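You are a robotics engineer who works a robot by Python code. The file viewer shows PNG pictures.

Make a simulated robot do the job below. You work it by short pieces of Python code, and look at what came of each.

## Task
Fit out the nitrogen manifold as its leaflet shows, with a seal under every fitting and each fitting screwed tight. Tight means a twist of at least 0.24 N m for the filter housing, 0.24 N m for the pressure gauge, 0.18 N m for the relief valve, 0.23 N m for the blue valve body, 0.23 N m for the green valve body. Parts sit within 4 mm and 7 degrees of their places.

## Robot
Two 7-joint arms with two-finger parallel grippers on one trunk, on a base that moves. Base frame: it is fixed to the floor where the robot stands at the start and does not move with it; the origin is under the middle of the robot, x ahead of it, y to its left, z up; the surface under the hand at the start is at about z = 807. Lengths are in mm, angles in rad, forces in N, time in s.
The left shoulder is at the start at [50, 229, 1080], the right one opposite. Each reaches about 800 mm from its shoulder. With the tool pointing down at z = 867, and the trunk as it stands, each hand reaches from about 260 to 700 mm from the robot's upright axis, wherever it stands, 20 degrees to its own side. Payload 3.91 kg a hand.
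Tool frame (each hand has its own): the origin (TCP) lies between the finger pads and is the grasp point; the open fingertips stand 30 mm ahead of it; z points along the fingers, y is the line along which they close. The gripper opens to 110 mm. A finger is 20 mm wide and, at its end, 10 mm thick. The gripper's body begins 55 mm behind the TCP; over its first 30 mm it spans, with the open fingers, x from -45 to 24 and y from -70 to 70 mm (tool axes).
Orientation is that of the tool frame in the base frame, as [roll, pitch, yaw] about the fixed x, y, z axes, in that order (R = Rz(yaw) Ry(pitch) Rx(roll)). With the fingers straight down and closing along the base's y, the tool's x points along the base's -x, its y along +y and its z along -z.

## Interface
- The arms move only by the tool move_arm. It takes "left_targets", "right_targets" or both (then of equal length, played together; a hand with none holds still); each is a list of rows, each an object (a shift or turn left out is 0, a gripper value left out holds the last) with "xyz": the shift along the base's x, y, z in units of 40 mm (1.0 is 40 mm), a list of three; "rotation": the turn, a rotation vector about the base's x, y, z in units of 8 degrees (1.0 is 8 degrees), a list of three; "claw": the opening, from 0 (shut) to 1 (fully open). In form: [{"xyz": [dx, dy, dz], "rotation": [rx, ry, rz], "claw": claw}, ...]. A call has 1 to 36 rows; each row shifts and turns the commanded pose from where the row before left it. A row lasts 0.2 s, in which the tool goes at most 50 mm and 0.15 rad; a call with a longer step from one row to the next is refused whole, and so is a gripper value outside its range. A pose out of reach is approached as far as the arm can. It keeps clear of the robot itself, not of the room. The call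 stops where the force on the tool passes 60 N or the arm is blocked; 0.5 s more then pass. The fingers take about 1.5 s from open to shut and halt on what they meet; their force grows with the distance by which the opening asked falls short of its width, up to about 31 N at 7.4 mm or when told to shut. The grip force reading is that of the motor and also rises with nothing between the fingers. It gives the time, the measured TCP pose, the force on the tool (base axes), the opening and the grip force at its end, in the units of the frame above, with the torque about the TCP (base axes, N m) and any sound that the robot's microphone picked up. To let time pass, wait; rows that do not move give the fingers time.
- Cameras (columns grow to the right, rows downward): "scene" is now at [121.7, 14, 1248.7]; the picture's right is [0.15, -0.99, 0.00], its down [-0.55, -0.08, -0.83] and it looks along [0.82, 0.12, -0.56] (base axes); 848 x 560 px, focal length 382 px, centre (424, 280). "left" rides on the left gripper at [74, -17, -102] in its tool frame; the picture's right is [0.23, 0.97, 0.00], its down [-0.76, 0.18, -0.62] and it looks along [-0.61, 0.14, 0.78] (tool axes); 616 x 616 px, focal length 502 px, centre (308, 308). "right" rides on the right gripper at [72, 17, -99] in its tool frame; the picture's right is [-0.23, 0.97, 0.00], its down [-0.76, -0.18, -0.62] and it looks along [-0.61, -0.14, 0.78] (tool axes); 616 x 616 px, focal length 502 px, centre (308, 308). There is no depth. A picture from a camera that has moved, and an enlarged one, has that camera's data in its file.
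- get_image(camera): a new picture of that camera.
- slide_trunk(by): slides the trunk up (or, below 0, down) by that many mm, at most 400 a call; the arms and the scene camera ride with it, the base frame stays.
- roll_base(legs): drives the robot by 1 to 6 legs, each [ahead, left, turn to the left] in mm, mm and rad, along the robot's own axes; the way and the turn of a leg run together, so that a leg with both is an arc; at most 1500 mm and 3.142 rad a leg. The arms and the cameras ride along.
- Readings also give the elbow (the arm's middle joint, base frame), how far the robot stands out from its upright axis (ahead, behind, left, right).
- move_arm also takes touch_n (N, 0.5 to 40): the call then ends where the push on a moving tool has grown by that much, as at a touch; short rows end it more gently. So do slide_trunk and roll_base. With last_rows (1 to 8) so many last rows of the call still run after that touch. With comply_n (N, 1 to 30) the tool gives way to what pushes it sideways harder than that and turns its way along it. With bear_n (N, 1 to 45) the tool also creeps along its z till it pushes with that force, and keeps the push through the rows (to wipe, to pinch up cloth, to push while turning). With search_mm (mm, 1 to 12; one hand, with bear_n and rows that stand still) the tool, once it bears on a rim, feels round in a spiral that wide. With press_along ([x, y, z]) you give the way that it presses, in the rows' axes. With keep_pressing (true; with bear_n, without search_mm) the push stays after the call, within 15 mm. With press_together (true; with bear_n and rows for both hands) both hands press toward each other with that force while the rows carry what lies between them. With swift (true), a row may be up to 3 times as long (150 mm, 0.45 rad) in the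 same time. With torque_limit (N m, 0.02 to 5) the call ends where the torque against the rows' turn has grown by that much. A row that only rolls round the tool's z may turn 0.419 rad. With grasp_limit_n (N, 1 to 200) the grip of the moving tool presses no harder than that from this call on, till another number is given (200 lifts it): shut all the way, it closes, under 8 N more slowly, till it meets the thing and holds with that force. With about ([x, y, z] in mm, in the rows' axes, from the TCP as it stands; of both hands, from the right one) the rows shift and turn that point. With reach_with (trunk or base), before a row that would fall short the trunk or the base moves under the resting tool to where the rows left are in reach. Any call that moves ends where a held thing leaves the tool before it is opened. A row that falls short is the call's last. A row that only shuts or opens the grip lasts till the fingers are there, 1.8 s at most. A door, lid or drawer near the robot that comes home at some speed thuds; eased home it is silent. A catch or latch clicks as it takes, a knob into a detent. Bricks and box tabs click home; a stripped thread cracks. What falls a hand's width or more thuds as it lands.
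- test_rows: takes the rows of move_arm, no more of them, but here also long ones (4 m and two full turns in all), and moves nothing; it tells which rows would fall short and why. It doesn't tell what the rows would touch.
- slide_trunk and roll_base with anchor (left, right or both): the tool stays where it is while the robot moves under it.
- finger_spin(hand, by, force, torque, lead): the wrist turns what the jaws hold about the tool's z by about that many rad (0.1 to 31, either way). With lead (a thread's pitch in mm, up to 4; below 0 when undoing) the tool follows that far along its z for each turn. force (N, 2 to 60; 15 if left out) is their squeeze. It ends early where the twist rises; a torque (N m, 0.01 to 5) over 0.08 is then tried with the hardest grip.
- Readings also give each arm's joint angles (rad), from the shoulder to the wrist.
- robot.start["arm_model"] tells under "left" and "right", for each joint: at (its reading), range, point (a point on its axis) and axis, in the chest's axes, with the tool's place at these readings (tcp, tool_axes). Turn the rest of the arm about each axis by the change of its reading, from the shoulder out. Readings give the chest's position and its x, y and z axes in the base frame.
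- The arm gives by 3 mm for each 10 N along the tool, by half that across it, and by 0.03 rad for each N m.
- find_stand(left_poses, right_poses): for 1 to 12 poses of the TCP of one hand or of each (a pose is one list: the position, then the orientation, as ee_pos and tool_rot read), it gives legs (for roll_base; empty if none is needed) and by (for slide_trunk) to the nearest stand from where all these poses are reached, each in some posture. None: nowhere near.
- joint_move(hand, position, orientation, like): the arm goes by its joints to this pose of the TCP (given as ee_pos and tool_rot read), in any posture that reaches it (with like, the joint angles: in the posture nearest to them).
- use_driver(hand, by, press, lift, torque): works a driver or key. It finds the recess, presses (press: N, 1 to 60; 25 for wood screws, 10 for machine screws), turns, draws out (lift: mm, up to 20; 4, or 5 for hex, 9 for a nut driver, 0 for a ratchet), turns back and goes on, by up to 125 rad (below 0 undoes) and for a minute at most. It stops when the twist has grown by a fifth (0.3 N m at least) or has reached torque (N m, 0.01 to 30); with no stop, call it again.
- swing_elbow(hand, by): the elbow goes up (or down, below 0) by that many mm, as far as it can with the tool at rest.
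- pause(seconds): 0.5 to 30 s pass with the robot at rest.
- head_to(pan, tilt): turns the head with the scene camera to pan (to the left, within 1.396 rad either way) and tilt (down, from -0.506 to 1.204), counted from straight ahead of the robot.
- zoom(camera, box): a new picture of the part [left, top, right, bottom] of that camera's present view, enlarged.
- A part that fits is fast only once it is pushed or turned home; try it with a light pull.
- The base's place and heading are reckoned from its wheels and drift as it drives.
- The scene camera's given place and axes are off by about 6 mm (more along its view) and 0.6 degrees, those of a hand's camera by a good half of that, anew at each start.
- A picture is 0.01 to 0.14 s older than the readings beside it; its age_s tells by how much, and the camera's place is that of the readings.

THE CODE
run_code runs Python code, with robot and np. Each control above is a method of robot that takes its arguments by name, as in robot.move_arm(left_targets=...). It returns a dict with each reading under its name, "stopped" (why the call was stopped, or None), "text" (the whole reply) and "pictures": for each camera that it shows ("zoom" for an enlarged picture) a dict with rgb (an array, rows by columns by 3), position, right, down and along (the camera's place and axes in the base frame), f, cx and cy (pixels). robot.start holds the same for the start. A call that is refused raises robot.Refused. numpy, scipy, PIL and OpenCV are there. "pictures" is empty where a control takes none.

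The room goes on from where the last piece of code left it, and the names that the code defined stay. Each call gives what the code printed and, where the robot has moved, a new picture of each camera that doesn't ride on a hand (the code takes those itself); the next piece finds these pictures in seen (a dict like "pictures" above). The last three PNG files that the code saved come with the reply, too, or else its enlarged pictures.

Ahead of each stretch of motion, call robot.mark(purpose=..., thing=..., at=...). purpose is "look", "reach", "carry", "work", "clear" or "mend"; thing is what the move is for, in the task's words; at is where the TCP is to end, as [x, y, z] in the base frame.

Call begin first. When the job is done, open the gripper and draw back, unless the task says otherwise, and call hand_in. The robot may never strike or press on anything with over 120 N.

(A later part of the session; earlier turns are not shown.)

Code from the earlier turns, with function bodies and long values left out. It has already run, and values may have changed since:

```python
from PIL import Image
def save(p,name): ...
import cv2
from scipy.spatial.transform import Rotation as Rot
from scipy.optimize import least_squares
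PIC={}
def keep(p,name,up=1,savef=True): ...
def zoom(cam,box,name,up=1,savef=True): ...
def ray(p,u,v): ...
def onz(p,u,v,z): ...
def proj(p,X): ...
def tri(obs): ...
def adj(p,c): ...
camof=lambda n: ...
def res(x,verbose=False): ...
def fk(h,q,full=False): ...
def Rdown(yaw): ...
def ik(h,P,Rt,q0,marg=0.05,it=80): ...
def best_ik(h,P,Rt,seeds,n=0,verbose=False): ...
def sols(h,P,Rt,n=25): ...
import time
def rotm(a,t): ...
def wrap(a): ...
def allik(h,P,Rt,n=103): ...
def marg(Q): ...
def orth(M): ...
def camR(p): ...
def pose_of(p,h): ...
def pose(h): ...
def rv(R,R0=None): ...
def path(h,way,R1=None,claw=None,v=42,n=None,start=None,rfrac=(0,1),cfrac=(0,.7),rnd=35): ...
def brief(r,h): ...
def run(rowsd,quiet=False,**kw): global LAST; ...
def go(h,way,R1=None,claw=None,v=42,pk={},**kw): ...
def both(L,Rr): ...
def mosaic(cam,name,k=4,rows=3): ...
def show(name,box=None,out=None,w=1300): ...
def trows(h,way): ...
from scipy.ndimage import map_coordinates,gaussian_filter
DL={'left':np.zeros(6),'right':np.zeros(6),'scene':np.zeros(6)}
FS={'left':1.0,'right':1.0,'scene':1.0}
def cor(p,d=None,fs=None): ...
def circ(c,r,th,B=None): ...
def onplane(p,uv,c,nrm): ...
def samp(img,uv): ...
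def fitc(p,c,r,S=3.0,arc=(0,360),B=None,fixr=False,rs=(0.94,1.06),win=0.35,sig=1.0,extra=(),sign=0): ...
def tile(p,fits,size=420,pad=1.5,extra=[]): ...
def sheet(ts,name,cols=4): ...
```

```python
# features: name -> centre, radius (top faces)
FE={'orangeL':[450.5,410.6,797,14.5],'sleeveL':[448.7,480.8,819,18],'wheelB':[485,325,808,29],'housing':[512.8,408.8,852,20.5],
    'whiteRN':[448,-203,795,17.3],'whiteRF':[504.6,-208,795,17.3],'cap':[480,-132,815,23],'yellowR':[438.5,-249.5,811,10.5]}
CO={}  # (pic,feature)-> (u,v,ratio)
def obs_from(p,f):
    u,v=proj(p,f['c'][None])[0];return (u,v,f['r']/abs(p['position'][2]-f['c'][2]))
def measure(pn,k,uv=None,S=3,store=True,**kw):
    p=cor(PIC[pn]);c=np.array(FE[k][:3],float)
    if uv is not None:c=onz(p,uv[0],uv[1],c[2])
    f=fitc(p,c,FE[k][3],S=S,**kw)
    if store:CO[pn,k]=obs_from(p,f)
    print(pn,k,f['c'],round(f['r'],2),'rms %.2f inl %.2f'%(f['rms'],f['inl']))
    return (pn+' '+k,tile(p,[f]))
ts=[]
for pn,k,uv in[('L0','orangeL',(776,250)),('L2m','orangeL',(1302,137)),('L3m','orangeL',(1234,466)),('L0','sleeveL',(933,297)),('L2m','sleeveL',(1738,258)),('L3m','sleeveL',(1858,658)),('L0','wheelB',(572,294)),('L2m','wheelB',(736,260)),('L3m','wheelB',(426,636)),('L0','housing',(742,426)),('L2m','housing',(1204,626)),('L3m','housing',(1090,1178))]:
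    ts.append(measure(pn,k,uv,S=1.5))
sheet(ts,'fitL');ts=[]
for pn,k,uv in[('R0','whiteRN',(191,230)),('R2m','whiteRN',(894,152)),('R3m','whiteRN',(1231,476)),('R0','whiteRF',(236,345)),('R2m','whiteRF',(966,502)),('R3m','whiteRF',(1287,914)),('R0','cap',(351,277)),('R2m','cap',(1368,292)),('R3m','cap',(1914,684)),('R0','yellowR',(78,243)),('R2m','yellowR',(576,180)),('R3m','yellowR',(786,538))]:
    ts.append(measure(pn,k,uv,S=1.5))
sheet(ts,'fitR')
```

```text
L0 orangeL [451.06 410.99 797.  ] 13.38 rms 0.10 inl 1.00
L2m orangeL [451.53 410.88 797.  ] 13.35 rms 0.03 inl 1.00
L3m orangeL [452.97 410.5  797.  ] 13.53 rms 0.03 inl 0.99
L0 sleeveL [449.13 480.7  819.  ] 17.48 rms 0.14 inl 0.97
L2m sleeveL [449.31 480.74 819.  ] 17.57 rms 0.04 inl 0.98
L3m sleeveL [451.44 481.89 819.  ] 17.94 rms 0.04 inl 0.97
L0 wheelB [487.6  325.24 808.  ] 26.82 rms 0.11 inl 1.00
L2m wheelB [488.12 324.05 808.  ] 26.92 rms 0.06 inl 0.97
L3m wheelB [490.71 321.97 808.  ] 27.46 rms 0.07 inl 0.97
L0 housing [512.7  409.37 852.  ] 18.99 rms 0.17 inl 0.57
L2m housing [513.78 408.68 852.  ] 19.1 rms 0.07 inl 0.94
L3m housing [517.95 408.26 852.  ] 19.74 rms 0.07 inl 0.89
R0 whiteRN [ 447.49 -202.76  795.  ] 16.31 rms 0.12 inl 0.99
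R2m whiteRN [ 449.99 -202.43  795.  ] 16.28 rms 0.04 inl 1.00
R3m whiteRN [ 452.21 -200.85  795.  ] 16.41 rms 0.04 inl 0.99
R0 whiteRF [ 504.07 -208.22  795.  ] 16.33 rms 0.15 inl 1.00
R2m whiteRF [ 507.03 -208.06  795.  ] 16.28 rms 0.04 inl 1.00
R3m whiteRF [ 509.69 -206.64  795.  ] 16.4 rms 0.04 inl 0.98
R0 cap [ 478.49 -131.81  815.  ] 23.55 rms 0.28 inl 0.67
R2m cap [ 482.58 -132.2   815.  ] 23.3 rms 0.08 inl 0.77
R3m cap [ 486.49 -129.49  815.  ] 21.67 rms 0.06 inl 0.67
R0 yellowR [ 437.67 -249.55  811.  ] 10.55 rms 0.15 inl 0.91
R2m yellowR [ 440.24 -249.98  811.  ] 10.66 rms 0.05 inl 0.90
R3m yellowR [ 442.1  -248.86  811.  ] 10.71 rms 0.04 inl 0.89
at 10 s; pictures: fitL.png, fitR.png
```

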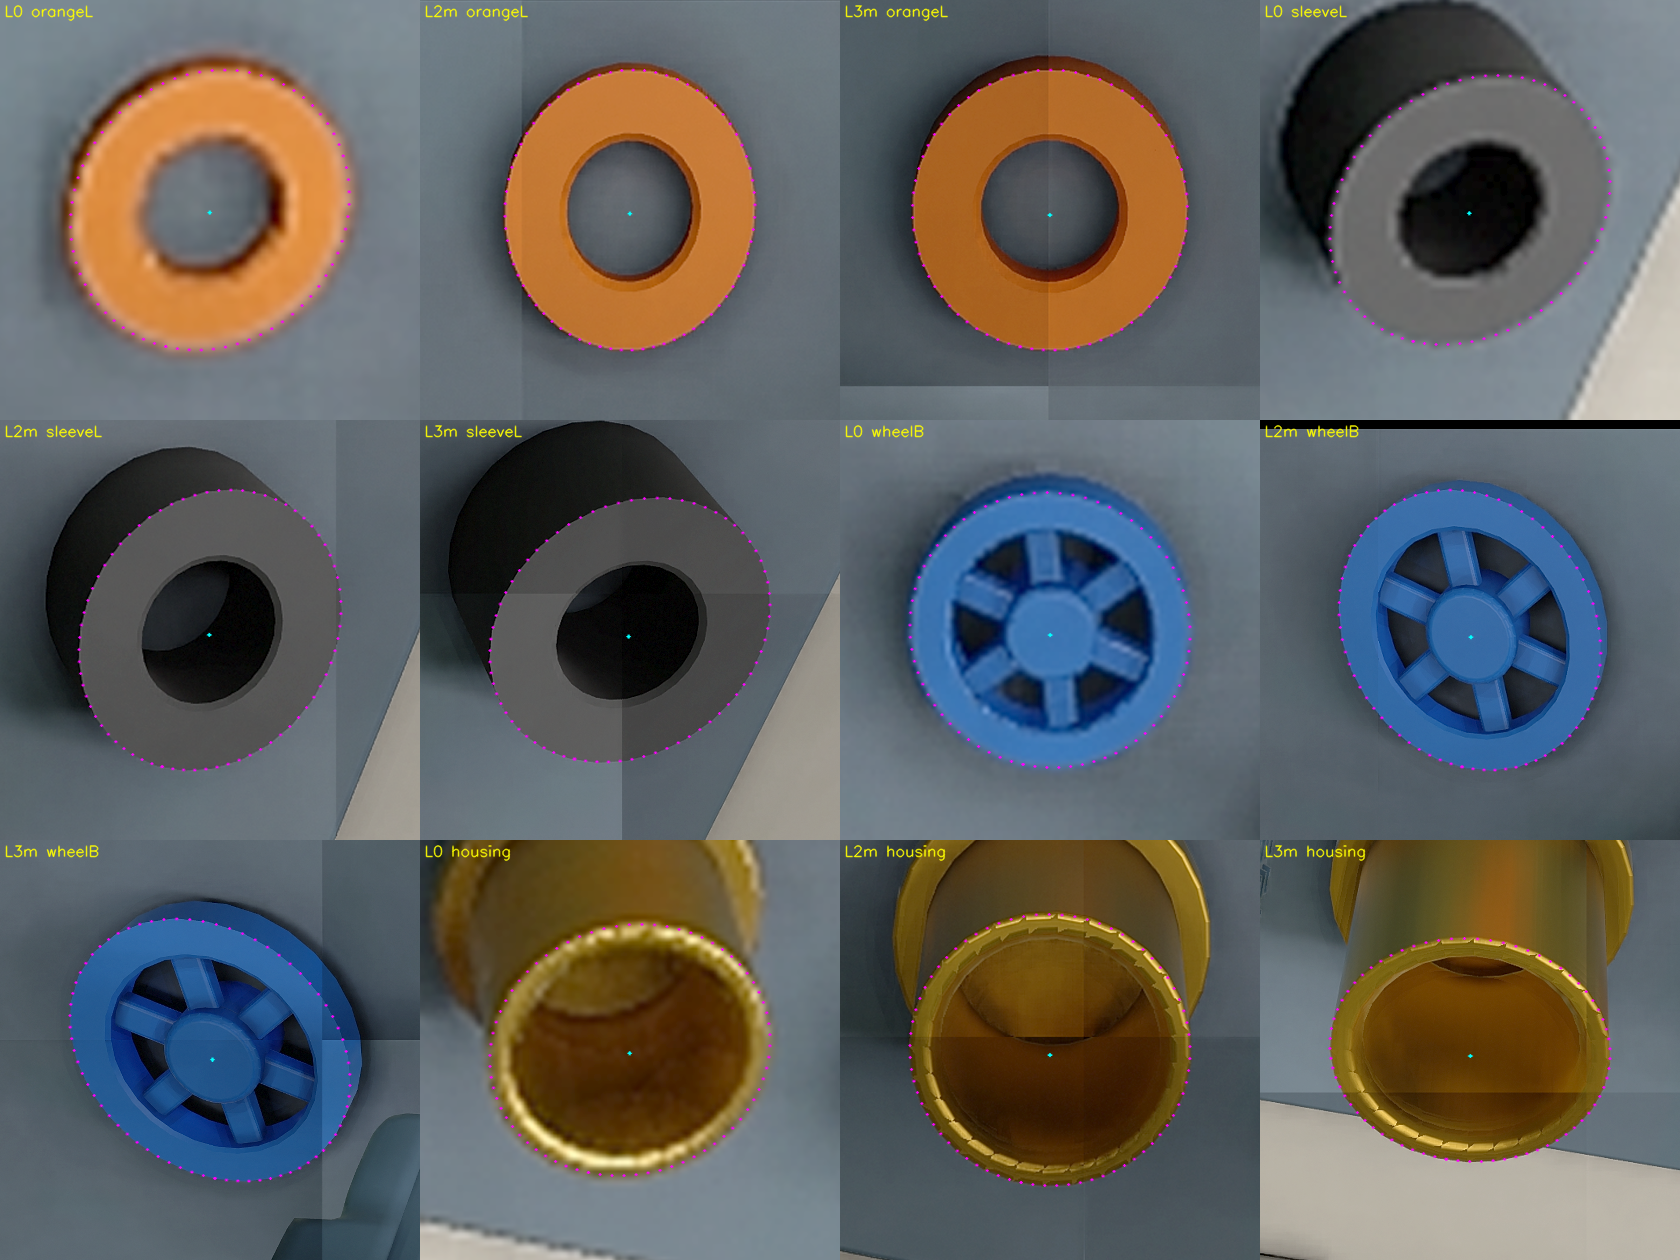

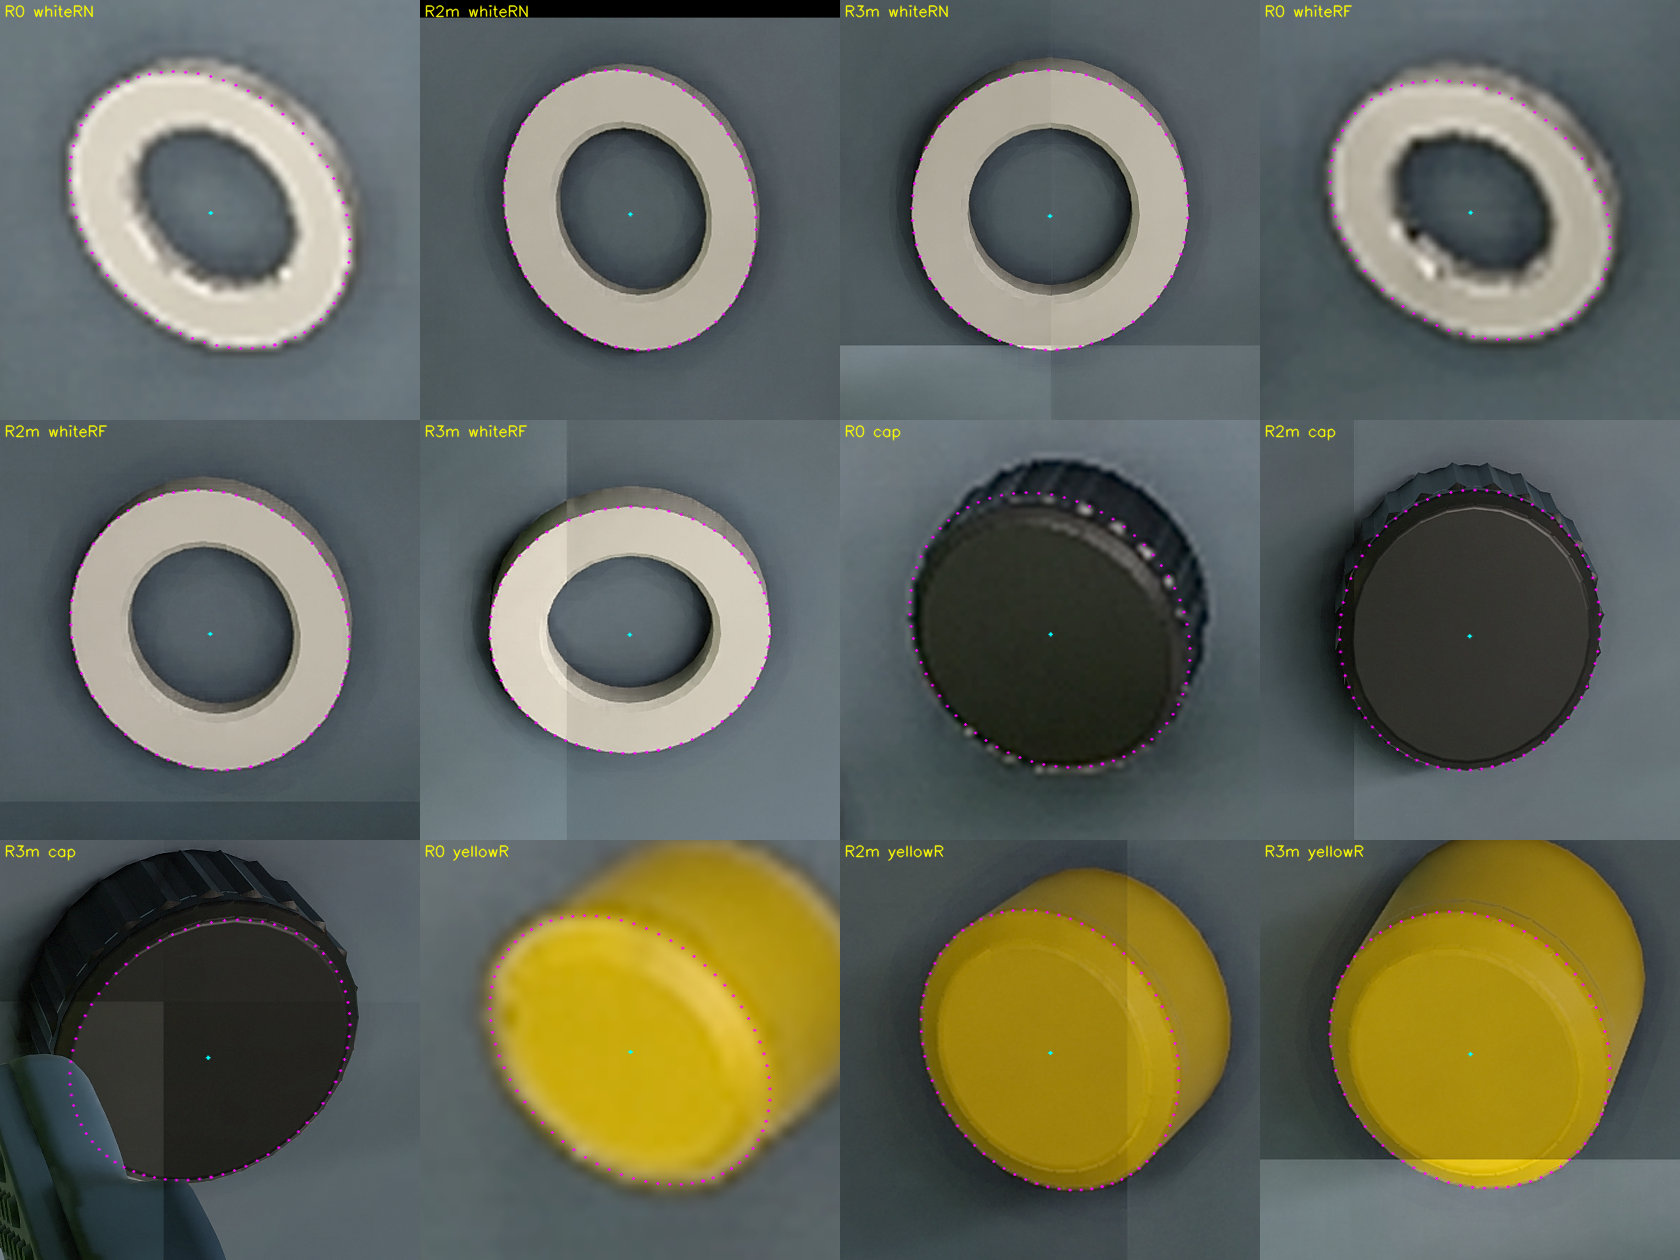

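```python
EO={}  # (pic,feature)-> edge points
PO={}  # (pic,point)-> uv
def measure(pn,k,uv=None,S=3,store=True,quiet=False,**kw):
    p=cor(PIC[pn]);c=np.array(FE[k][:3],float)
    if uv is not None:c=onz(p,uv[0],uv[1],c[2])
    f=fitc(p,c,FE[k][3],S=S,**kw)
    if store and len(f['U'])>10:EO[pn,k]=f['U'][np.linspace(0,len(f['U'])-1,min(24,len(f['U']))).astype(int)]
    if not quiet:print(pn,k,f['c'],round(f['r'],2),'rms %.2f inl %.2f'%(f['rms'],f['inl']))
    return (pn+' '+k,tile(p,[f]))
FE['orangeL'][3]=13.4;FE['sleeveL'][3]=17.6;FE['wheelB'][3]=27;FE['housing'][3]=19.2;FE['whiteRN'][3]=FE['whiteRF'][3]=16.3
for pn,k,uv in[('L0','orangeL',(776,250)),('L2m','orangeL',(1302,137)),('L3m','orangeL',(1234,466)),('L0','sleeveL',(933,297)),('L2m','sleeveL',(1738,258)),('L3m','sleeveL',(1858,658)),('L0','wheelB',(572,294)),('L2m','wheelB',(736,260)),('L3m','wheelB',(426,636)),('L2m','housing',(1204,626)),('L3m','housing',(1090,1178)),
  ('R0','whiteRN',(191,230)),('R2m','whiteRN',(894,152)),('R3m','whiteRN',(1231,476)),('R0','whiteRF',(236,345)),('R2m','whiteRF',(966,502)),('R3m','whiteRF',(1287,914)),('R2m','yellowR',(576,180)),('R3m','yellowR',(786,538))]:
    measure(pn,k,uv,S=1.5,quiet=True)
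FE.update({'whiteM':[459,115,795,16.3],'orangeR':[447,-64,797,13.4],'sleeveM':[522,138,819,17.6],'wheelG':[467,47,808,27]})
ts=[]
for pn,k,uv in[('L0','whiteM',(84,113)),('R0','whiteM',(887,82)),('R0','orangeR',(476,154)),('L0','sleeveM',(130,295)),('R0','sleeveM',(959,237)),('R0','wheelG',(735,146))]+[('S2m',k,(2*u,2*v+1100)) for k,u,v in[('orangeL',278,429),('sleeveL',152,402),('wheelB',430,375),('whiteM',746,460),('sleeveM',728,335),('wheelG',860,452),('orangeR',1050,516),('whiteRF',1277,433)]]+[('p1','orangeL',(585,590)),('p1','sleeveL',(241,479)),('p1','wheelB',(1026,470)),('p2','whiteM',(754,622)),('p2','sleeveM',(714,295)),('p2','wheelG',(1092,588)),('p3','orangeR',(272,522)),('p3','whiteRF',(843,396)),('p3','whiteRN',(889,594))]:
    ts.append(measure(pn,k,uv,S=1.5))
sheet([(a,cv2.resize(b,(280,280))) for a,b in ts],'fitS',6)
def crops(items,name,hw=40,size=320,cols=5):
    ts=[]
    for pn,lab,u,v in items:
        s=size/2/hw;M=np.array([[s,0,size/2-.5-s*(u-.5)],[0,s,size/2-.5-s*(v-.5)]]);im=cv2.warpAffine(PIC[pn]['rgb'],M,(size,size),flags=cv2.INTER_CUBIC);im=(255*(im/255.)**.7).astype(np.uint8)
        for k in(-1,1):
            cv2.line(im,(size//2+k*4,size//2),(size//2+k*12,size//2),(255,0,255));cv2.line(im,(size//2,size//2+k*4),(size//2,size//2+k*12),(255,0,255))
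        ts.append((f'{pn} {lab} {u:.0f},{v:.0f}',im))
    sheet(ts,name,cols)
crops([('L1m','boltL',1268,448),('L2m','boltL',968,1044),('L1m','boltLF',1180,826),('L2m','boltLF',903,1404),('S2m','boltL',934,1488),('R1m','boltR',598,448),('R2m','boltR',1364,1024),('S2m','boltR',2298,1606),('L1m','matFL',1840,326),('L2m','matFL',1650,922),('R1m','matFR',36,338),('R2m','matFR',684,898),('R3m','matFR',870,1352),('S2m','matFL',526,1590),('S2m','matFR',2734,1796)],'cr')
```

```text
L0 whiteM [463.35 111.79 795.  ] 16.64 rms 0.09 inl 1.00
R0 whiteM [458.05 117.25 795.  ] 16.33 rms 0.10 inl 1.00
R0 orangeR [445.36 -62.59 797.  ] 13.14 rms 0.08 inl 0.94
L0 sleeveM [529.41 134.58 819.  ] 17.57 rms 0.16 inl 0.97
R0 sleeveM [522.88 139.79 819.  ] 17.26 rms 0.15 inl 0.97
R0 wheelG [465.21  48.93 808.  ] 26.33 rms 0.12 inl 1.00
S2m orangeL [451.1  426.78 797.  ] 13.69 rms 0.06 inl 0.97
S2m sleeveL [450.33 501.24 819.  ] 17.99 rms 0.09 inl 0.93
S2m wheelB [488.32 339.69 808.  ] 27.42 rms 0.09 inl 0.98
S2m whiteM [461.71 120.89 795.  ] 16.86 rms 0.06 inl 1.00
S2m sleeveM [529.79 144.92 819.  ] 17.93 rms 0.05 inl 0.97
S2m wheelG [469.56  49.88 808.  ] 27.33 rms 0.08 inl 0.95
S2m orangeR [448.72 -66.21 797.  ] 13.64 rms 0.06 inl 0.93
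S2m whiteRF [ 510.63 -217.75  795.  ] 16.81 rms 0.06 inl 1.00
p1 orangeL [459.22 430.13 797.  ] 13.81 rms 0.07 inl 1.00
p1 sleeveL [460.46 506.27 819.  ] 18.15 rms 0.08 inl 0.95
p1 wheelB [497.93 342.85 808.  ] 27.67 rms 0.10 inl 0.97
p2 whiteM [470.74 122.06 795.  ] 17.01 rms 0.06 inl 0.99
p2 sleeveM [540.57 146.6  819.  ] 18.1 rms 0.07 inl 0.93
p2 wheelG [478.97  50.48 808.  ] 27.53 rms 0.08 inl 0.98
p3 orangeR [456.81 -66.57 797.  ] 13.76 rms 0.06 inl 0.99
p3 whiteRF [ 519.97 -219.12  795.  ] 16.96 rms 0.08 inl 1.00
p3 whiteRN [ 460.62 -213.54  795.  ] 16.96 rms 0.06 inl 1.00
at 10 s; pictures: fitS.png, cr.png
```

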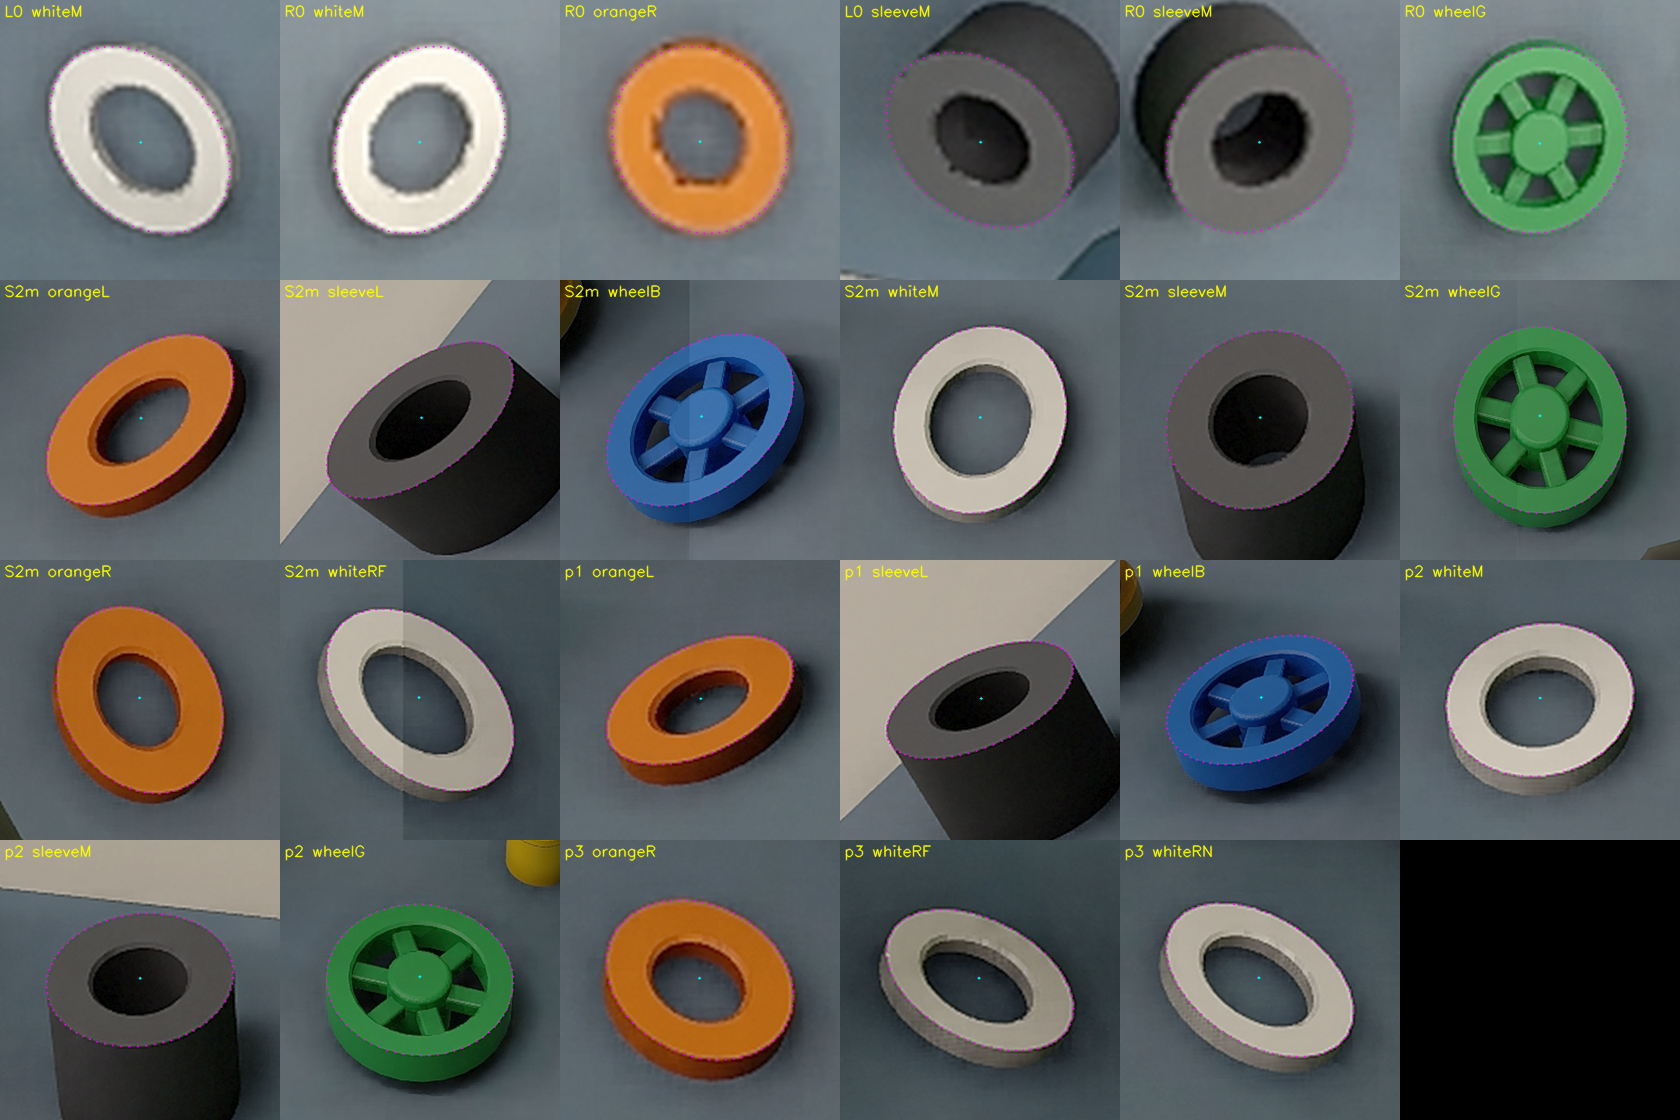

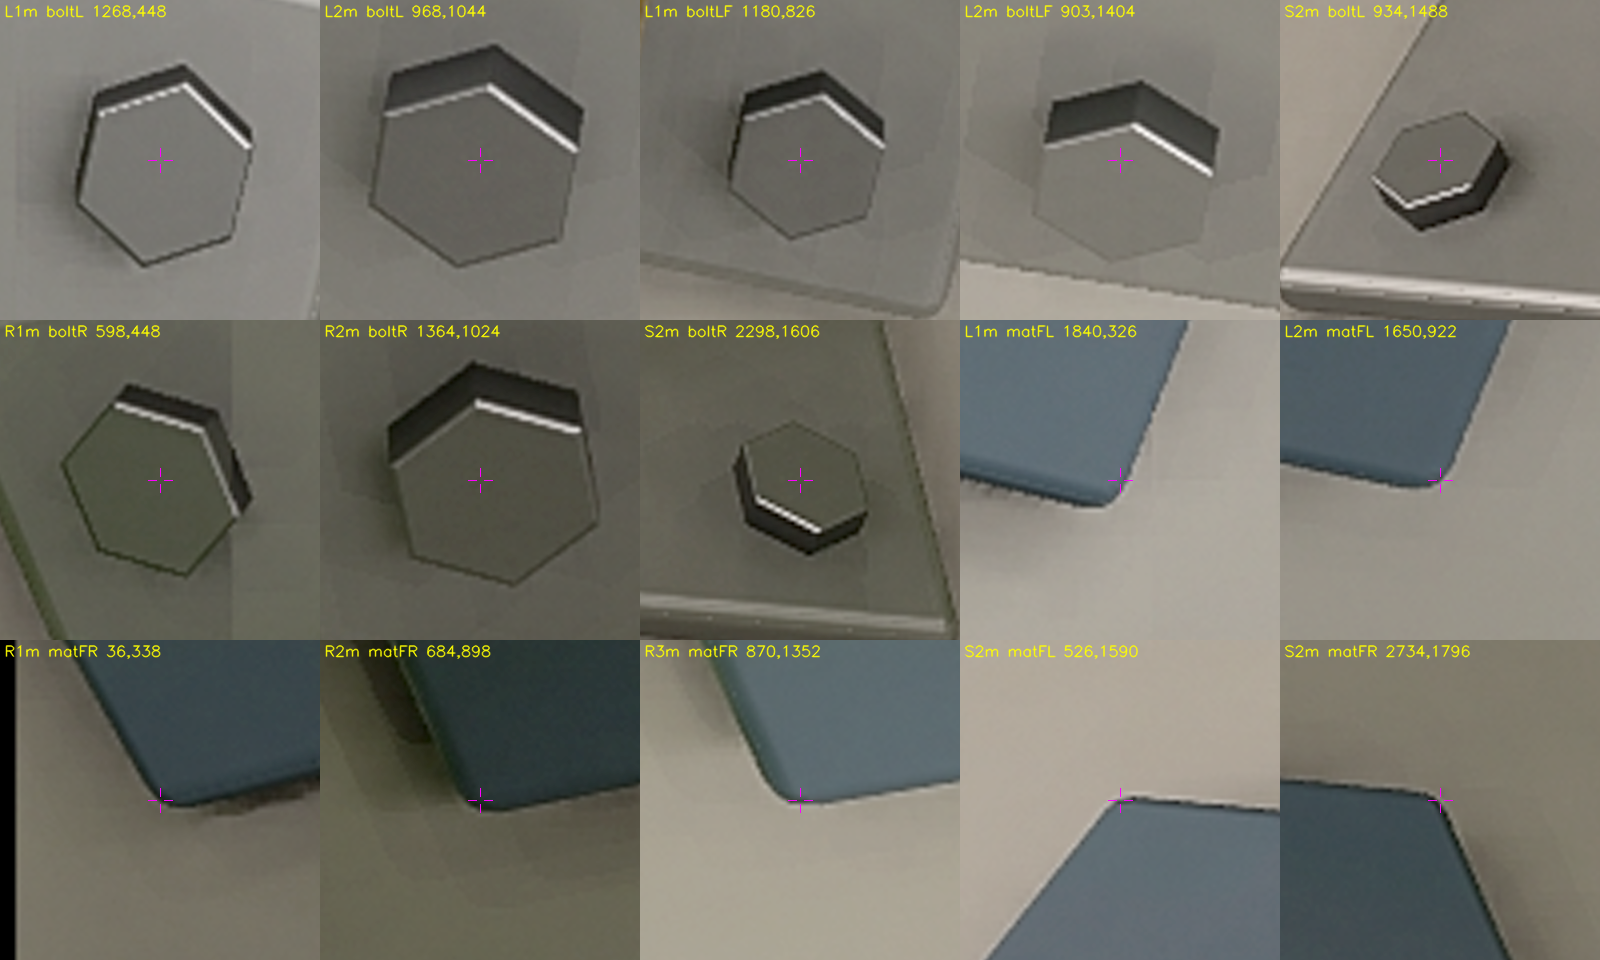

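```python
PO.update({('L1m','boltL'):(1269.4,452),('L2m','boltL'):(966.4,1048.4),('L1m','boltLF'):(1181.8,828),('L2m','boltLF'):(903.5,1412.5),('S2m','boltL'):(933.1,1487.5),('R1m','boltR'):(595.7,450.6),('R2m','boltR'):(1367.9,1027.5),('S2m','boltR'):(2299.5,1605.1),
('L1m','matFL'):(1838.5,333.5),('L2m','matFL'):(1649.5,925),('R1m','matFR'):(36.5,340.5),('R2m','matFR'):(680,901.5),('R3m','matFR'):(866,1354.5),('S2m','matFL'):(525.5,1588.5),('S2m','matFR'):(2733,1794.5),('m1','boltL'):(100,621),('m2','boltR'):(1206,787),('L0','boltL'):(619,564),('R0','boltR'):(419,524)})
PT={'boltL':[633,381,800],'boltLF':[735,381,800],'boltR':[629,-156,800],'matFL':[575,518,795],'matFR':[572,-290,795]}
PRE={'L0','R0','p1','p2','p3','m1','m2'};GRP={n:'S0' for n in('p1','p2','p3','m1','m2')}
SAME=[['whiteM','whiteRN','whiteRF'],['orangeL','orangeR'],['sleeveL','sleeveM'],['wheelB','wheelG']];SAMEP=[['boltL','boltLF','boltR'],['matFL','matFR']]
EXTRA=None
def BA(fsig=1e-4,k1sig=1e-5,psig=(0.3,0.02),tsig=3.,verbose=True,apply=False,skip=()):
    E={k:v for k,v in EO.items() if k[0] not in skip};Pp={k:v for k,v in PO.items() if k[0] not in skip}
    pics=sorted({k[0] for k in list(E)+list(Pp)});grp=sorted({GRP.get(n,n) for n in pics});fe=sorted({k[1] for k in E});pt=sorted({k[1] for k in Pp});cams=['left','right','scene']
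    x0=np.r_[np.concatenate([np.r_[DL[c],FS[c]-1,0] for c in cams]),np.zeros(3),np.zeros(6*len(grp)),np.ravel([FE[k] for k in fe]),np.ravel([PT[k] for k in pt])]
    o1=27;o2=o1+6*len(grp);o3=o2+4*len(fe)
    def un(x): return {c:x[8*i:8*i+8] for i,c in enumerate(cams)},x[24:27],dict(zip(grp,x[o1:o2].reshape(-1,6))),dict(zip(fe,x[o2:o3].reshape(-1,4))),dict(zip(pt,x[o3:].reshape(-1,3)))
    CR={n:camR(PIC[n]) for n in pics}
    def res(x,det=None):
        C,od,G,F,T=un(x);r=[];Q={};Rc={c:Rot.from_rotvec(np.radians(C[c][3:6])).as_matrix() for c in cams}
        for n in pics:
            p=PIC[n];c=C[p['cam']];g=G[GRP.get(n,n)];pos=p['position']+CR[n]@c[:3]+g[:3];w=np.radians(g[3:])
            R=(np.eye(3)+np.array([[0,-w[2],w[1]],[w[2],0,-w[0]],[-w[1],w[0],0]]))@CR[n]@Rc[p['cam']]
            if n in PRE:
                Ro=rotm([0,0,1],np.radians(od[2]));pos=Ro@pos+[od[0],od[1],0];R=Ro@R
            Q[n]=(pos,R,p['f']*(1+c[6]),np.array([p['cx'],p['cy']]),c[7])
        def dirs(n,U):
            pos,R,f,cc,k1=Q[n];m=(U-cc)/f;m=m*(1+k1*(m**2).sum(1))[:,None];return pos,np.c_[m,np.ones(len(m))]@R.T
        for (n,k),U in E.items():
            pos,d=dirs(n,U);f=F[k];X=pos+d*((f[2]-pos[2])/d[:,2])[:,None];e=np.hypot(X[:,0]-f[0],X[:,1]-f[1])-f[3]
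            sg=np.hypot(0.12,np.linalg.norm(f[:3]-pos)/Q[n][2]*(2.0 if n in('L0','R0') else 0.8))*WT.get((n,k),WT.get(k,1));r.append(e/sg)
            if det is not None:det.append((n,k,np.sqrt(np.mean(e**2)),np.mean(e)))
        for (n,k),U in Pp.items():
            pos,d=dirs(n,np.array([U],float));d=d[0]/np.linalg.norm(d[0]);v=T[k]-pos;e=v-d*(v@d);r.append(e/(0.5 if(k.startswith('mat') or n in PRE) else .15))
            if det is not None:det.append((n,k,np.linalg.norm(e),0))
        for c in cams:r.append(C[c]/np.r_[[tsig]*3,[.5]*3,fsig,k1sig]/([2,2,4,1.5,1.5,1.5,1,1] if c=='scene' else 1))
        r.append(od/[3,3,.3])
        for g in G.values():r.append(g/np.r_[[psig[0]]*3,[psig[1]]*3])
        for s in SAME:
            a=np.array([F[k][2:] for k in s if k in F])
            if len(a)>1:r.append(((a-a.mean(0))/[.1,.02]).ravel())
        for s in SAMEP:
            a=np.array([T[k][2] for k in s if k in T])
            if len(a)>1:r.append((a-a.mean())/.2)
        if EXTRA:r.append(EXTRA(C,F,T))
        return np.concatenate(r)
    s=least_squares(res,x0,loss='soft_l1',x_scale='jac',max_nfev=30);C,od,G,F,T=un(s.x)
    cov=np.linalg.pinv(s.jac.T@s.jac);sd=un(np.sqrt(np.diag(cov)))
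    print('cost %.1f n %d'%(s.cost,len(s.fun)),'odo',od)
    for c in cams:print(' ',c,C[c][:6],'f %.4f k1 %.4f'%tuple(C[c][6:]),'sd',sd[0][c][:6])
    if verbose:
        for g in grp:print('  pic',g,G[g][:3],np.round(G[g][3:],3).tolist())
        for k in fe:print('  ',k,F[k],sd[3][k])
        for k in pt:print('  ',k,T[k])
        det=[];res(s.x,det);print('  worst',[(a,b,round(c,2),round(d,2)) for a,b,c,d in sorted(det,key=lambda t:-t[2])[:8]])
    if apply:
        for c in cams:DL[c]=C[c][:6].copy();FS[c]=1+C[c][6]
        for k in fe:FE[k]=list(F[k])
        for k in pt:PT[k]=list(T[k])
    return C,G,F,T
WT={'housing':3,'yellowR':2}
t0=time.time()
BA(psig=(0.1,0.01));print(time.time()-t0)
BA(psig=(1,0.1))
BA(psig=(0.1,0.01),fsig=.03,verbose=False)
BA(psig=(0.1,0.01),fsig=.03,k1sig=.05);
```

```text
cost 574.8 n 1175 odo [ 0.09  0.36 -0.01]
  left [ 0.44 -0.68  1.86  0.07  0.04  0.47] f 0.0001 k1 -0.0000 sd [2.28 2.35 2.51 0.14 0.18 0.14]
  right [-0.82  0.07 -0.79 -0.09 -0.1  -0.23] f -0.0000 k1 0.0000 sd [2.28 2.33 2.44 0.19 0.19 0.14]
  scene [ 0.61  3.82  9.36 -0.24  0.12 -0.08] f 0.0055 k1 -0.0000 sd [2.28 6.02 5.39 0.13 0.17 0.11]
  pic L0 [-0.   -0.09 -0.02] [-0.006, 0.001, -0.001]
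  pic L1m [ 0.26 -0.06  0.03] [-0.005, -0.037, -0.003]
  pic L2m [-0.19 -0.24 -0.29] [-0.006, 0.035, -0.074]
  pic L3m [-0.79  0.66 -2.64] [0.061, 0.039, 0.011]
  pic R0 [1.21 0.36 0.64] [0.024, -0.138, 0.0]
  pic R1m [ 0.18 -0.1   0.05] [-0.023, -0.024, 0.002]
  pic R2m [-0.06 -0.05  0.03] [-0.003, 0.003, 0.002]
  pic R3m [-1.37 -1.51 -0.16] [-0.092, 0.023, -0.003]
  pic S0 [-0.26 -0.08 -4.34] [-0.005, 0.225, 0.028]
  pic S2m [ 0.06  0.03 -4.87] [0.014, 0.007, -0.017]
   housing [511.54 409.26 854.54  18.87] [2.54 2.34 2.58 0.11]
   orangeL [450.51 412.41 797.41  13.23] [2.54 2.31 2.55 0.04]
   orangeR [448.04 -64.24 797.8   13.22] [2.36 2.23 2.55 0.05]
   sleeveL [448.52 480.96 822.21  17.29] [2.62 2.39 2.54 0.06]
   sleeveM [525.06 139.43 821.94  17.24] [2.32 2.22 2.53 0.06]
   wheelB [485.34 326.5  810.81  26.4 ] [2.44 2.26 2.53 0.08]
   wheelG [467.21  48.1  810.97  26.35] [2.3  2.19 2.53 0.08]
   whiteM [459.68 116.48 798.11  16.19] [2.31 2.18 2.54 0.05]
   whiteRF [ 505.98 -209.63  798.8    16.18] [2.47 2.38 2.52 0.05]
   whiteRN [ 449.2  -204.04  799.08   16.18] [2.46 2.33 2.53 0.05]
   yellowR [ 439.67 -251.45  814.18   10.6 ] [2.52 2.39 2.72 0.07]
   boltL [634.05 382.77 799.12]
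   boltLF [743.76 382.22 799.48]
   boltR [ 629.61 -158.3   799.32]
   matFL [576.17 516.45 795.05]
   matFR [ 571.04 -291.84  795.1 ]
  worst [('m1', 'boltL', np.float64(4.5), 0), ('S2m', 'boltL', np.float64(3.06), 0), ('R0', 'boltR', np.float64(2.6), 0), ('m2', 'boltR', np.float64(2.15), 0), ('S2m', 'matFL', np.float64(1.79), 0), ('R1m', 'matFR', np.float64(1.64), 0), ('S2m', 'boltR', np.float64(1.28), 0), ('R0', 'sleeveM', np.float64(1.17), np.float64(0.01))]
19.13447642326355
cost 418.2 n 1175 odo [ 0.73  0.45 -0.04]
  left [ 0.29 -0.26  1.05  0.04  0.04  0.32] f 0.0001 k1 -0.0000 sd [2.45 2.42 2.43 0.18 0.21 0.21]
  right [-0.45 -0.01 -0.42 -0.01 -0.06 -0.1 ] f -0.0000 k1 0.0000 sd [2.42 2.38 2.36 0.21 0.23 0.22]
  scene [ 0.07  2.07  8.93 -0.12  0.07 -0.01] f 0.0047 k1 0.0000 sd [2.52 5.49 5.54 0.24 0.23 0.18]
  pic L0 [-0.4   0.04 -2.28] [0.082, 0.056, -0.122]
  pic L1m [ 0.16 -0.21  0.92] [-0.02, -0.034, -0.02]
  pic L2m [-0.38  0.04 -0.08] [0.011, 0.089, -0.253]
  pic L3m [-0.58  0.46 -2.67] [0.123, 0.225, -0.052]
  pic R0 [ 0.62 -0.09  1.81] [0.036, -0.091, -0.044]
  pic R1m [ 0.61 -0.67  0.24] [-0.074, -0.069, 0.021]
  pic R2m [-0.3  -0.15  0.43] [-0.023, 0.028, -0.119]
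  pic R3m [-1.31 -0.88 -0.42] [-0.196, 0.163, -0.257]
  pic S0 [-1.91  0.23 -6.75] [-0.11, 0.346, -0.107]
  pic S2m [-0.65 -0.48 -8.42] [-0.038, 0.093, -0.099]
   housing [512.12 409.04 853.7   19.  ] [2.74 2.63 2.8  0.14]
   orangeL [450.32 412.1  797.08  13.27] [2.69 2.62 2.87 0.07]
   orangeR [447.26 -63.98 797.07  13.25] [2.5  2.41 2.87 0.07]
   sleeveL [448.49 481.08 821.56  17.38] [2.82 2.82 2.82 0.1 ]
   sleeveM [524.77 139.29 821.1   17.27] [2.46 2.27 2.81 0.1 ]
   wheelB [485.33 325.86 810.5   26.5 ] [2.56 2.44 2.82 0.14]
   wheelG [467.3   48.16 809.19  26.44] [2.41 2.26 2.84 0.14]
   whiteM [459.73 116.63 796.61  16.22] [2.39 2.22 2.87 0.09]
   whiteRF [ 505.58 -209.33  797.5    16.21] [2.78 2.83 2.85 0.09]
   whiteRN [ 448.69 -203.43  798.08   16.2 ] [2.72 2.75 2.84 0.09]
   yellowR [ 439.   -250.95  812.88   10.63] [2.82 2.89 2.96 0.09]
   boltL [634.65 381.95 798.83]
   boltLF [744.8  381.7  799.38]
   boltR [ 628.87 -157.92  799.25]
   matFL [576.41 516.04 794.79]
   matFR [ 569.82 -291.32  794.8 ]
  worst [('m1', 'boltL', np.float64(4.79), 0), ('S2m', 'boltL', np.float64(3.06), 0), ('R0', 'boltR', np.float64(2.69), 0), ('m2', 'boltR', np.float64(2.32), 0), ('S2m', 'matFL', np.float64(2.07), 0), ('L0', 'boltL', np.float64(1.98), 0), ('S2m', 'matFR', np.float64(1.18), 0), ('S2m', 'boltR', np.float64(1.13), 0)]
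cost 537.1 n 1175 odo [-0.28  0.25 -0.03]
  left [ 0.35 -0.62  1.08  0.06  0.04  0.38] f 0.0032 k1 -0.0000 sd [2.36 2.35 2.49 0.14 0.18 0.14]
  right [-0.69  0.01 -0.47 -0.07 -0.08 -0.15] f 0.0008 k1 0.0000 sd [2.34 2.33 2.5  0.2  0.21 0.14]
  scene [ 0.45  4.01  6.91 -0.27  0.11 -0.07] f 0.0139 k1 0.0000 sd [2.3  6.18 5.52 0.18 0.18 0.11]
cost 199.6 n 1175 odo [ 0.05  0.86 -0.05]
  left [ 0.55 -1.46  3.59  0.1  -0.2   0.6 ] f 0.0054 k1 0.0012 sd [2.32 2.47 3.03 0.13 0.14 0.12]
  right [-0.86 -0.39 -0.15 -0.33  0.25 -0.31] f -0.0006 k1 0.0021 sd [2.33 2.36 2.62 0.19 0.18 0.12]
  scene [ 0.44  5.59  7.26 -0.3   0.04 -0.04] f 0.0134 k1 -0.0087 sd [2.25 3.52 3.95 0.12 0.14 0.09]
  pic L0 [0.06 0.04 0.47] [0.001, -0.01, 0.006]
  pic L1m [ 0.09 -0.    0.03] [0.0, -0.012, -0.001]
  pic L2m [-0.05 -0.55 -0.07] [-0.011, 0.013, -0.02]
  pic L3m [-0.25  0.29 -0.71] [0.031, 0.006, 0.003]
  pic R0 [ 0.19 -0.46  1.34] [0.055, -0.068, -0.002]
  pic R1m [0.13 0.   0.02] [-0.001, -0.014, 0.004]
  pic R2m [-0.19  0.11 -0.05] [0.006, 0.011, 0.001]
  pic R3m [-0.75 -1.21 -0.15] [-0.003, 0.008, -0.001]
  pic S0 [-0.41 -0.07 -1.43] [-0.005, 0.111, -0.003]
  pic S2m [ 0.09  0.06 -1.38] [0.005, -0.003, 0.006]
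   housing [510.98 407.95 856.99  18.52] [2.69 2.33 2.72 0.1 ]
   orangeL [451.41 411.28 799.56  13.1 ] [2.65 2.33 2.68 0.04]
   orangeR [448.23 -62.79 799.59  13.12] [2.45 2.19 2.68 0.04]
   sleeveL [449.44 478.62 824.85  17.04] [2.71 2.39 2.67 0.05]
   sleeveM [523.93 139.79 824.89  17.06] [2.5  2.2  2.67 0.05]
   wheelB [485.55 326.29 812.81  26.15] [2.59 2.27 2.67 0.07]
   wheelG [467.05  49.05 812.94  26.15] [2.46 2.17 2.67 0.07]
   whiteM [459.86 117.28 799.71  16.15] [2.46 2.17 2.67 0.05]
   whiteRF [ 507.46 -207.57  799.48   16.14] [2.51 2.29 2.68 0.04]
   whiteRN [ 450.79 -202.27  799.66   16.14] [2.48 2.26 2.67 0.04]
   yellowR [ 441.68 -250.04  813.3    10.62] [2.51 2.29 2.81 0.07]
   boltL [635.33 381.5  796.97]
   boltLF [744.76 380.67 797.25]
   boltR [ 632.59 -156.55  797.21]
   matFL [577.55 514.77 794.3 ]
   matFR [ 573.64 -289.86  794.3 ]
  worst [('R0', 'boltR', np.float64(2.42), 0), ('m1', 'boltL', np.float64(1.27), 0), ('L0', 'boltL', np.float64(1.06), 0), ('m2', 'boltR', np.float64(0.94), 0), ('R1m', 'matFR', np.float64(0.64), 0), ('R2m', 'matFR', np.float64(0.53), 0), ('L0', 'whiteM', np.float64(0.53), np.float64(0.11)), ('R0', 'sleeveM', np.float64(0.49), np.float64(0.14))]
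at 10 s; pictures: none, as the robot has not moved
```

```python
class Sol: pass
_ls=least_squares
def gn(res,x0,it=12,**kw):
    x=np.array(x0,float)
    for i in range(it):
        r=res(x)
        if i<4 or i%3==0:
            J=np.empty((len(r),len(x)))
            for j in range(len(x)):
                y=x.copy();y[j]+=1e-5;J[:,j]=(res(y)-r)/1e-5
        w=np.ones_like(r) if i<1 else (1+(r/2)**2)**-.25
        Jw=J*w[:,None];sc=np.linalg.norm(Jw,axis=0)+1e-12
        dx=np.linalg.lstsq(Jw/sc,-r*w,rcond=None)[0]/sc;x=x+dx
        if np.abs(dx).max()<2e-3 and i>2:break
    s=Sol();s.x=x;s.fun=res(x);s.jac=Jw;s.cost=4*np.sum(np.sqrt(1+(s.fun/2)**2)-1);return s
import inspect
BA_globals=BA.__globals__
def withgn(f):
    def g(*a,**k):
        global least_squares
        least_squares=gn
        try:return f(*a,**k)
        finally:least_squares=_ls
    return g
BA1=withgn(BA)
BA1(psig=(0.1,0.01),fsig=.03,k1sig=.05)
BA1(psig=(1,0.1),fsig=.03,k1sig=.05)
BA1(psig=(1,0.1),fsig=1e-4,k1sig=.05,verbose=False)
def edge_line(p,a,b,n=25,w=12):
    a=np.array(a,float);b=np.array(b,float);d=(b-a)/np.linalg.norm(b-a);nr=np.array([-d[1],d[0]]);img=gaussian_filter(p['rgb'].astype(float),(1.2,1.2,0));out=[]
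    for t in np.linspace(0,1,n):
        c=a+(b-a)*t;s=np.arange(-w,w,.25);pts=c+s[:,None]*nr
        g=sum(np.linalg.norm(samp(img,pts+nr+d*k)-samp(img,pts-nr+d*k),axis=1) for k in(-3,0,3));out.append(s[g.argmax()])
    return np.array(out)
print(edge_line(PIC['S2m'],(560,1592),(2700,1792)))
print(edge_line(PIC['L0'],(290,3),(1025,197),w=8))
print(edge_line(PIC['R0'],(10,155),(600,0),w=8))
```

```text
cost 726.6 n 1175 odo [ 1.79 -0.49 -0.01]
  left [-4.55 -3.02  9.77 -0.05  0.23  0.31] f -0.0018 k1 -0.0004 sd [2.38 2.22 3.21 0.11 0.14 0.11]
  right [-0.79  1.47  7.33 -0.39  0.44 -0.33] f -0.0106 k1 -0.0048 sd [2.31 2.24 3.07 0.12 0.16 0.09]
  scene [ -1.    39.53 711.8  -36.07   1.66   0.46] f -1.0001 k1 -0.0334 sd [3.06 2.27 3.45 0.22 0.1  0.23]
  pic L0 [-0.05  0.04  0.01] [0.003, 0.004, 0.003]
  pic L1m [0.01 0.04 0.01] [0.004, -0.001, 0.0]
  pic L2m [ 0.15 -0.96  0.  ] [-0.02, -0.007, -0.003]
  pic L3m [-0.08  0.19 -0.03] [0.007, 0.005, 0.0]
  pic R0 [-0.04 -0.04  0.02] [-0.004, 0.002, -0.004]
  pic R1m [ 0.03 -0.03  0.01] [-0.003, -0.003, 0.001]
  pic R2m [ 0.04  0.49 -0.05] [0.017, -0.001, 0.005]
  pic R3m [-0.02 -0.2   0.02] [-0.006, 0.001, -0.003]
  pic S0 [ 0.11 -0.    0.02] [-0.001, 0.0, -0.0]
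  pic S2m [-0.11  0.01 -0.02] [0.001, 0.0, 0.0]
   housing [513.92 404.83 853.68  18.5 ] [2.7  2.31 2.9  0.09]
   orangeL [454.69 407.84 795.69  13.08] [2.64 2.3  2.83 0.04]
   orangeR [454.2  -63.55 795.68  13.08] [2.53 2.2  2.83 0.04]
   sleeveL [451.74 474.68 822.4   16.96] [2.72 2.34 2.86 0.05]
   sleeveM [528.25 138.43 822.46  16.97] [2.61 2.25 2.86 0.05]
   wheelB [489.55 323.1  808.77  26.13] [2.61 2.28 2.84 0.07]
   wheelG [472.59  48.11 808.74  26.13] [2.56 2.21 2.84 0.08]
   whiteM [464.25 115.89 798.97  16.  ] [2.57 2.23 2.82 0.06]
   whiteRF [ 511.98 -206.62  799.04   16.01] [2.52 2.2  2.82 0.05]
   whiteRN [ 455.96 -201.51  798.96   15.98] [2.5  2.2  2.82 0.06]
   yellowR [ 447.04 -248.9   812.56   10.49] [2.51 2.24 2.94 0.07]
   boltL [636.17 379.55 797.61]
   boltLF [745.1  379.6  797.64]
   boltR [ 636.12 -155.36  797.55]
   matFL [582.87 515.12 785.56]
   matFR [ 584.14 -292.87  785.56]
  worst [('p1', 'sleeveL', np.float64(451.13), np.float64(451.13)), ('S2m', 'sleeveL', np.float64(376.84), np.float64(376.83)), ('p3', 'whiteRN', np.float64(261.14), np.float64(261.12)), ('p1', 'orangeL', np.float64(219.6), np.float64(219.55)), ('p3', 'whiteRF', np.float64(214.84), np.float64(214.78)), ('p1', 'wheelB', np.float64(209.33), np.float64(209.28)), ('S2m', 'orangeL', np.float64(195.71), np.float64(195.68)), ('S2m', 'wheelB', np.float64(193.62), np.float64(193.55))]
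cost 1427969.4 n 1175 odo [72.96 15.38  0.96]
  left [-301.05  -20.94    1.9    28.53    8.43    0.11] f 0.5808 k1 -3.5049 sd [5.25 3.34 2.64 0.83 0.77 0.46]
  right [183.5    1.41  -1.69  14.19 -37.32   1.6 ] f -0.0010 k1 -1.0711 sd [5.37 2.66 2.6  0.62 0.48 0.48]
  scene [  2.78 -17.68 250.64  -0.55   7.04 -14.07] f -1.0092 k1 -0.1826 sd [5.05 3.66 3.71 0.75 1.23 0.78]
  pic L0 [ -6.08  32.38 -97.9 ] [0.027, 0.037, -0.008]
  pic L1m [-83.72   2.64  -3.15] [0.04, 0.039, 0.015]
  pic L2m [ -0.85 -27.52   1.88] [-0.027, -0.051, 0.003]
  pic L3m [ 38.05 -56.01 109.88] [-0.003, 0.027, 0.011]
  pic R0 [  1.54 -47.93   0.75] [-0.069, -0.073, 0.026]
  pic R1m [-61.03   0.94  -1.3 ] [0.08, 0.076, -0.091]
  pic R2m [-0.38  4.79 -3.8 ] [0.012, 0.005, -0.006]
  pic R3m [  1.96  -0.31 103.21] [-0.022, 0.006, -0.012]
  pic S0 [26.33  1.06 32.58] [-0.117, 0.037, 0.042]
  pic S2m [-36.36  -0.98 -11.38] [0.074, -0.036, -0.049]
   housing [-1865.74  7509.63  1146.76 -7078.42] [666.02 690.77   4.22 954.91]
   orangeL [ -72.41  371.71 1071.67 -370.59] [7.69 7.54 4.53 7.65]
   orangeR [ 463.76 -532.41 1071.76 -370.58] [4.42 7.78 4.53 7.65]
   sleeveL [ 594.83 -548.1  1236.49 -284.89] [12.29 12.18  4.53 14.75]
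   sleeveM [1251.56 -228.4  1236.52 -284.89] [23.66 12.47  4.53 14.75]
   wheelB [ 494.11  131.33 1129.78   86.87] [3.03 5.41 3.38 2.11]
   wheelG [ 502.65   24.78 1129.76   86.87] [3.1  6.06 3.38 2.11]
   whiteM [ 432.95   98.96 1155.78   32.15] [2.8  5.21 2.92 0.72]
   whiteRF [ 406.46   44.64 1155.92   32.13] [2.81 5.36 2.92 0.72]
   whiteRN [ 406.67   41.6  1155.63   32.16] [2.8  5.37 2.92 0.72]
   yellowR [-63816.19 -53642.33    281.29  59525.01] [662.14 279.99 578.17 888.2 ]
   boltL [ 438.85   60.99 1158.71]
   boltLF [ 445.51   60.89 1158.36]
   boltR [ 440.13   47.09 1158.45]
   matFL [ 439.68   61.14 1159.35]
   matFR [ 439.56   35.24 1159.23]
  worst [('R2m', 'yellowR', np.float64(23534.56), np.float64(23534.55)), ('R3m', 'yellowR', np.float64(23519.36), np.float64(23519.34)), ('L3m', 'housing', np.float64(14906.4), np.float64(14906.4)), ('L2m', 'housing', np.float64(14875.39), np.float64(14875.39)), ('R0', 'sleeveM', np.float64(1166.5), np.float64(1166.5)), ('L0', 'sleeveM', np.float64(1155.99), np.float64(1155.99)), ('p2', 'sleeveM', np.float64(1095.68), np.float64(1095.68)), ('S2m', 'sleeveM', np.float64(1087.05), np.float64(1087.05))]
cost 4723417.2 n 1175 odo [145.22 -70.31  17.74]
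  left [ -6.83 120.44 -31.77  22.92  84.77 -99.06] f -0.0000 k1 -1.0341 sd [2.75 2.32 3.24 0.31 0.72 0.9 ]
  right [  13.21 -169.37  119.91   81.8    61.   -141.69] f -0.0000 k1 0.0506 sd [3.69 3.46 4.2  0.47 0.48 1.17]
  scene [-155.78  318.74  379.09   22.99  -62.04   12.82] f -0.0001 k1 -0.2120 sd [6.87 2.82 4.26 0.2  0.16 0.15]
[ -0.25  -0.5   -0.25  -0.5   -0.5   -0.5   -0.5  -11.5   -0.5   -0.5   -0.75  -0.75  -0.75  -0.75  -1.    -0.75  -1.    -1.    -1.    -1.    -1.    -1.25
  -1.    -1.25  -1.25]
[ 2.25  2.25  1.75  1.5   1.25  1.    1.    0.5   0.25  0.   -0.25 -0.5  -0.75 -1.   -1.5  -1.5  -1.75 -2.   -2.25 -2.5  -2.5  -3.   -3.25 -3.5  -3.75]
[-1.5  -1.25 -1.5  -1.25 -1.5  -1.5  -1.75 -1.5  -1.75 -1.5  -1.75 -1.75 -1.75 -1.75 -1.75 -1.75 -2.   -1.75 -2.   -1.75 -1.75 -2.   -2.25 -2.    1.75]
at 10 s; pictures: none, as the robot has not moved
```

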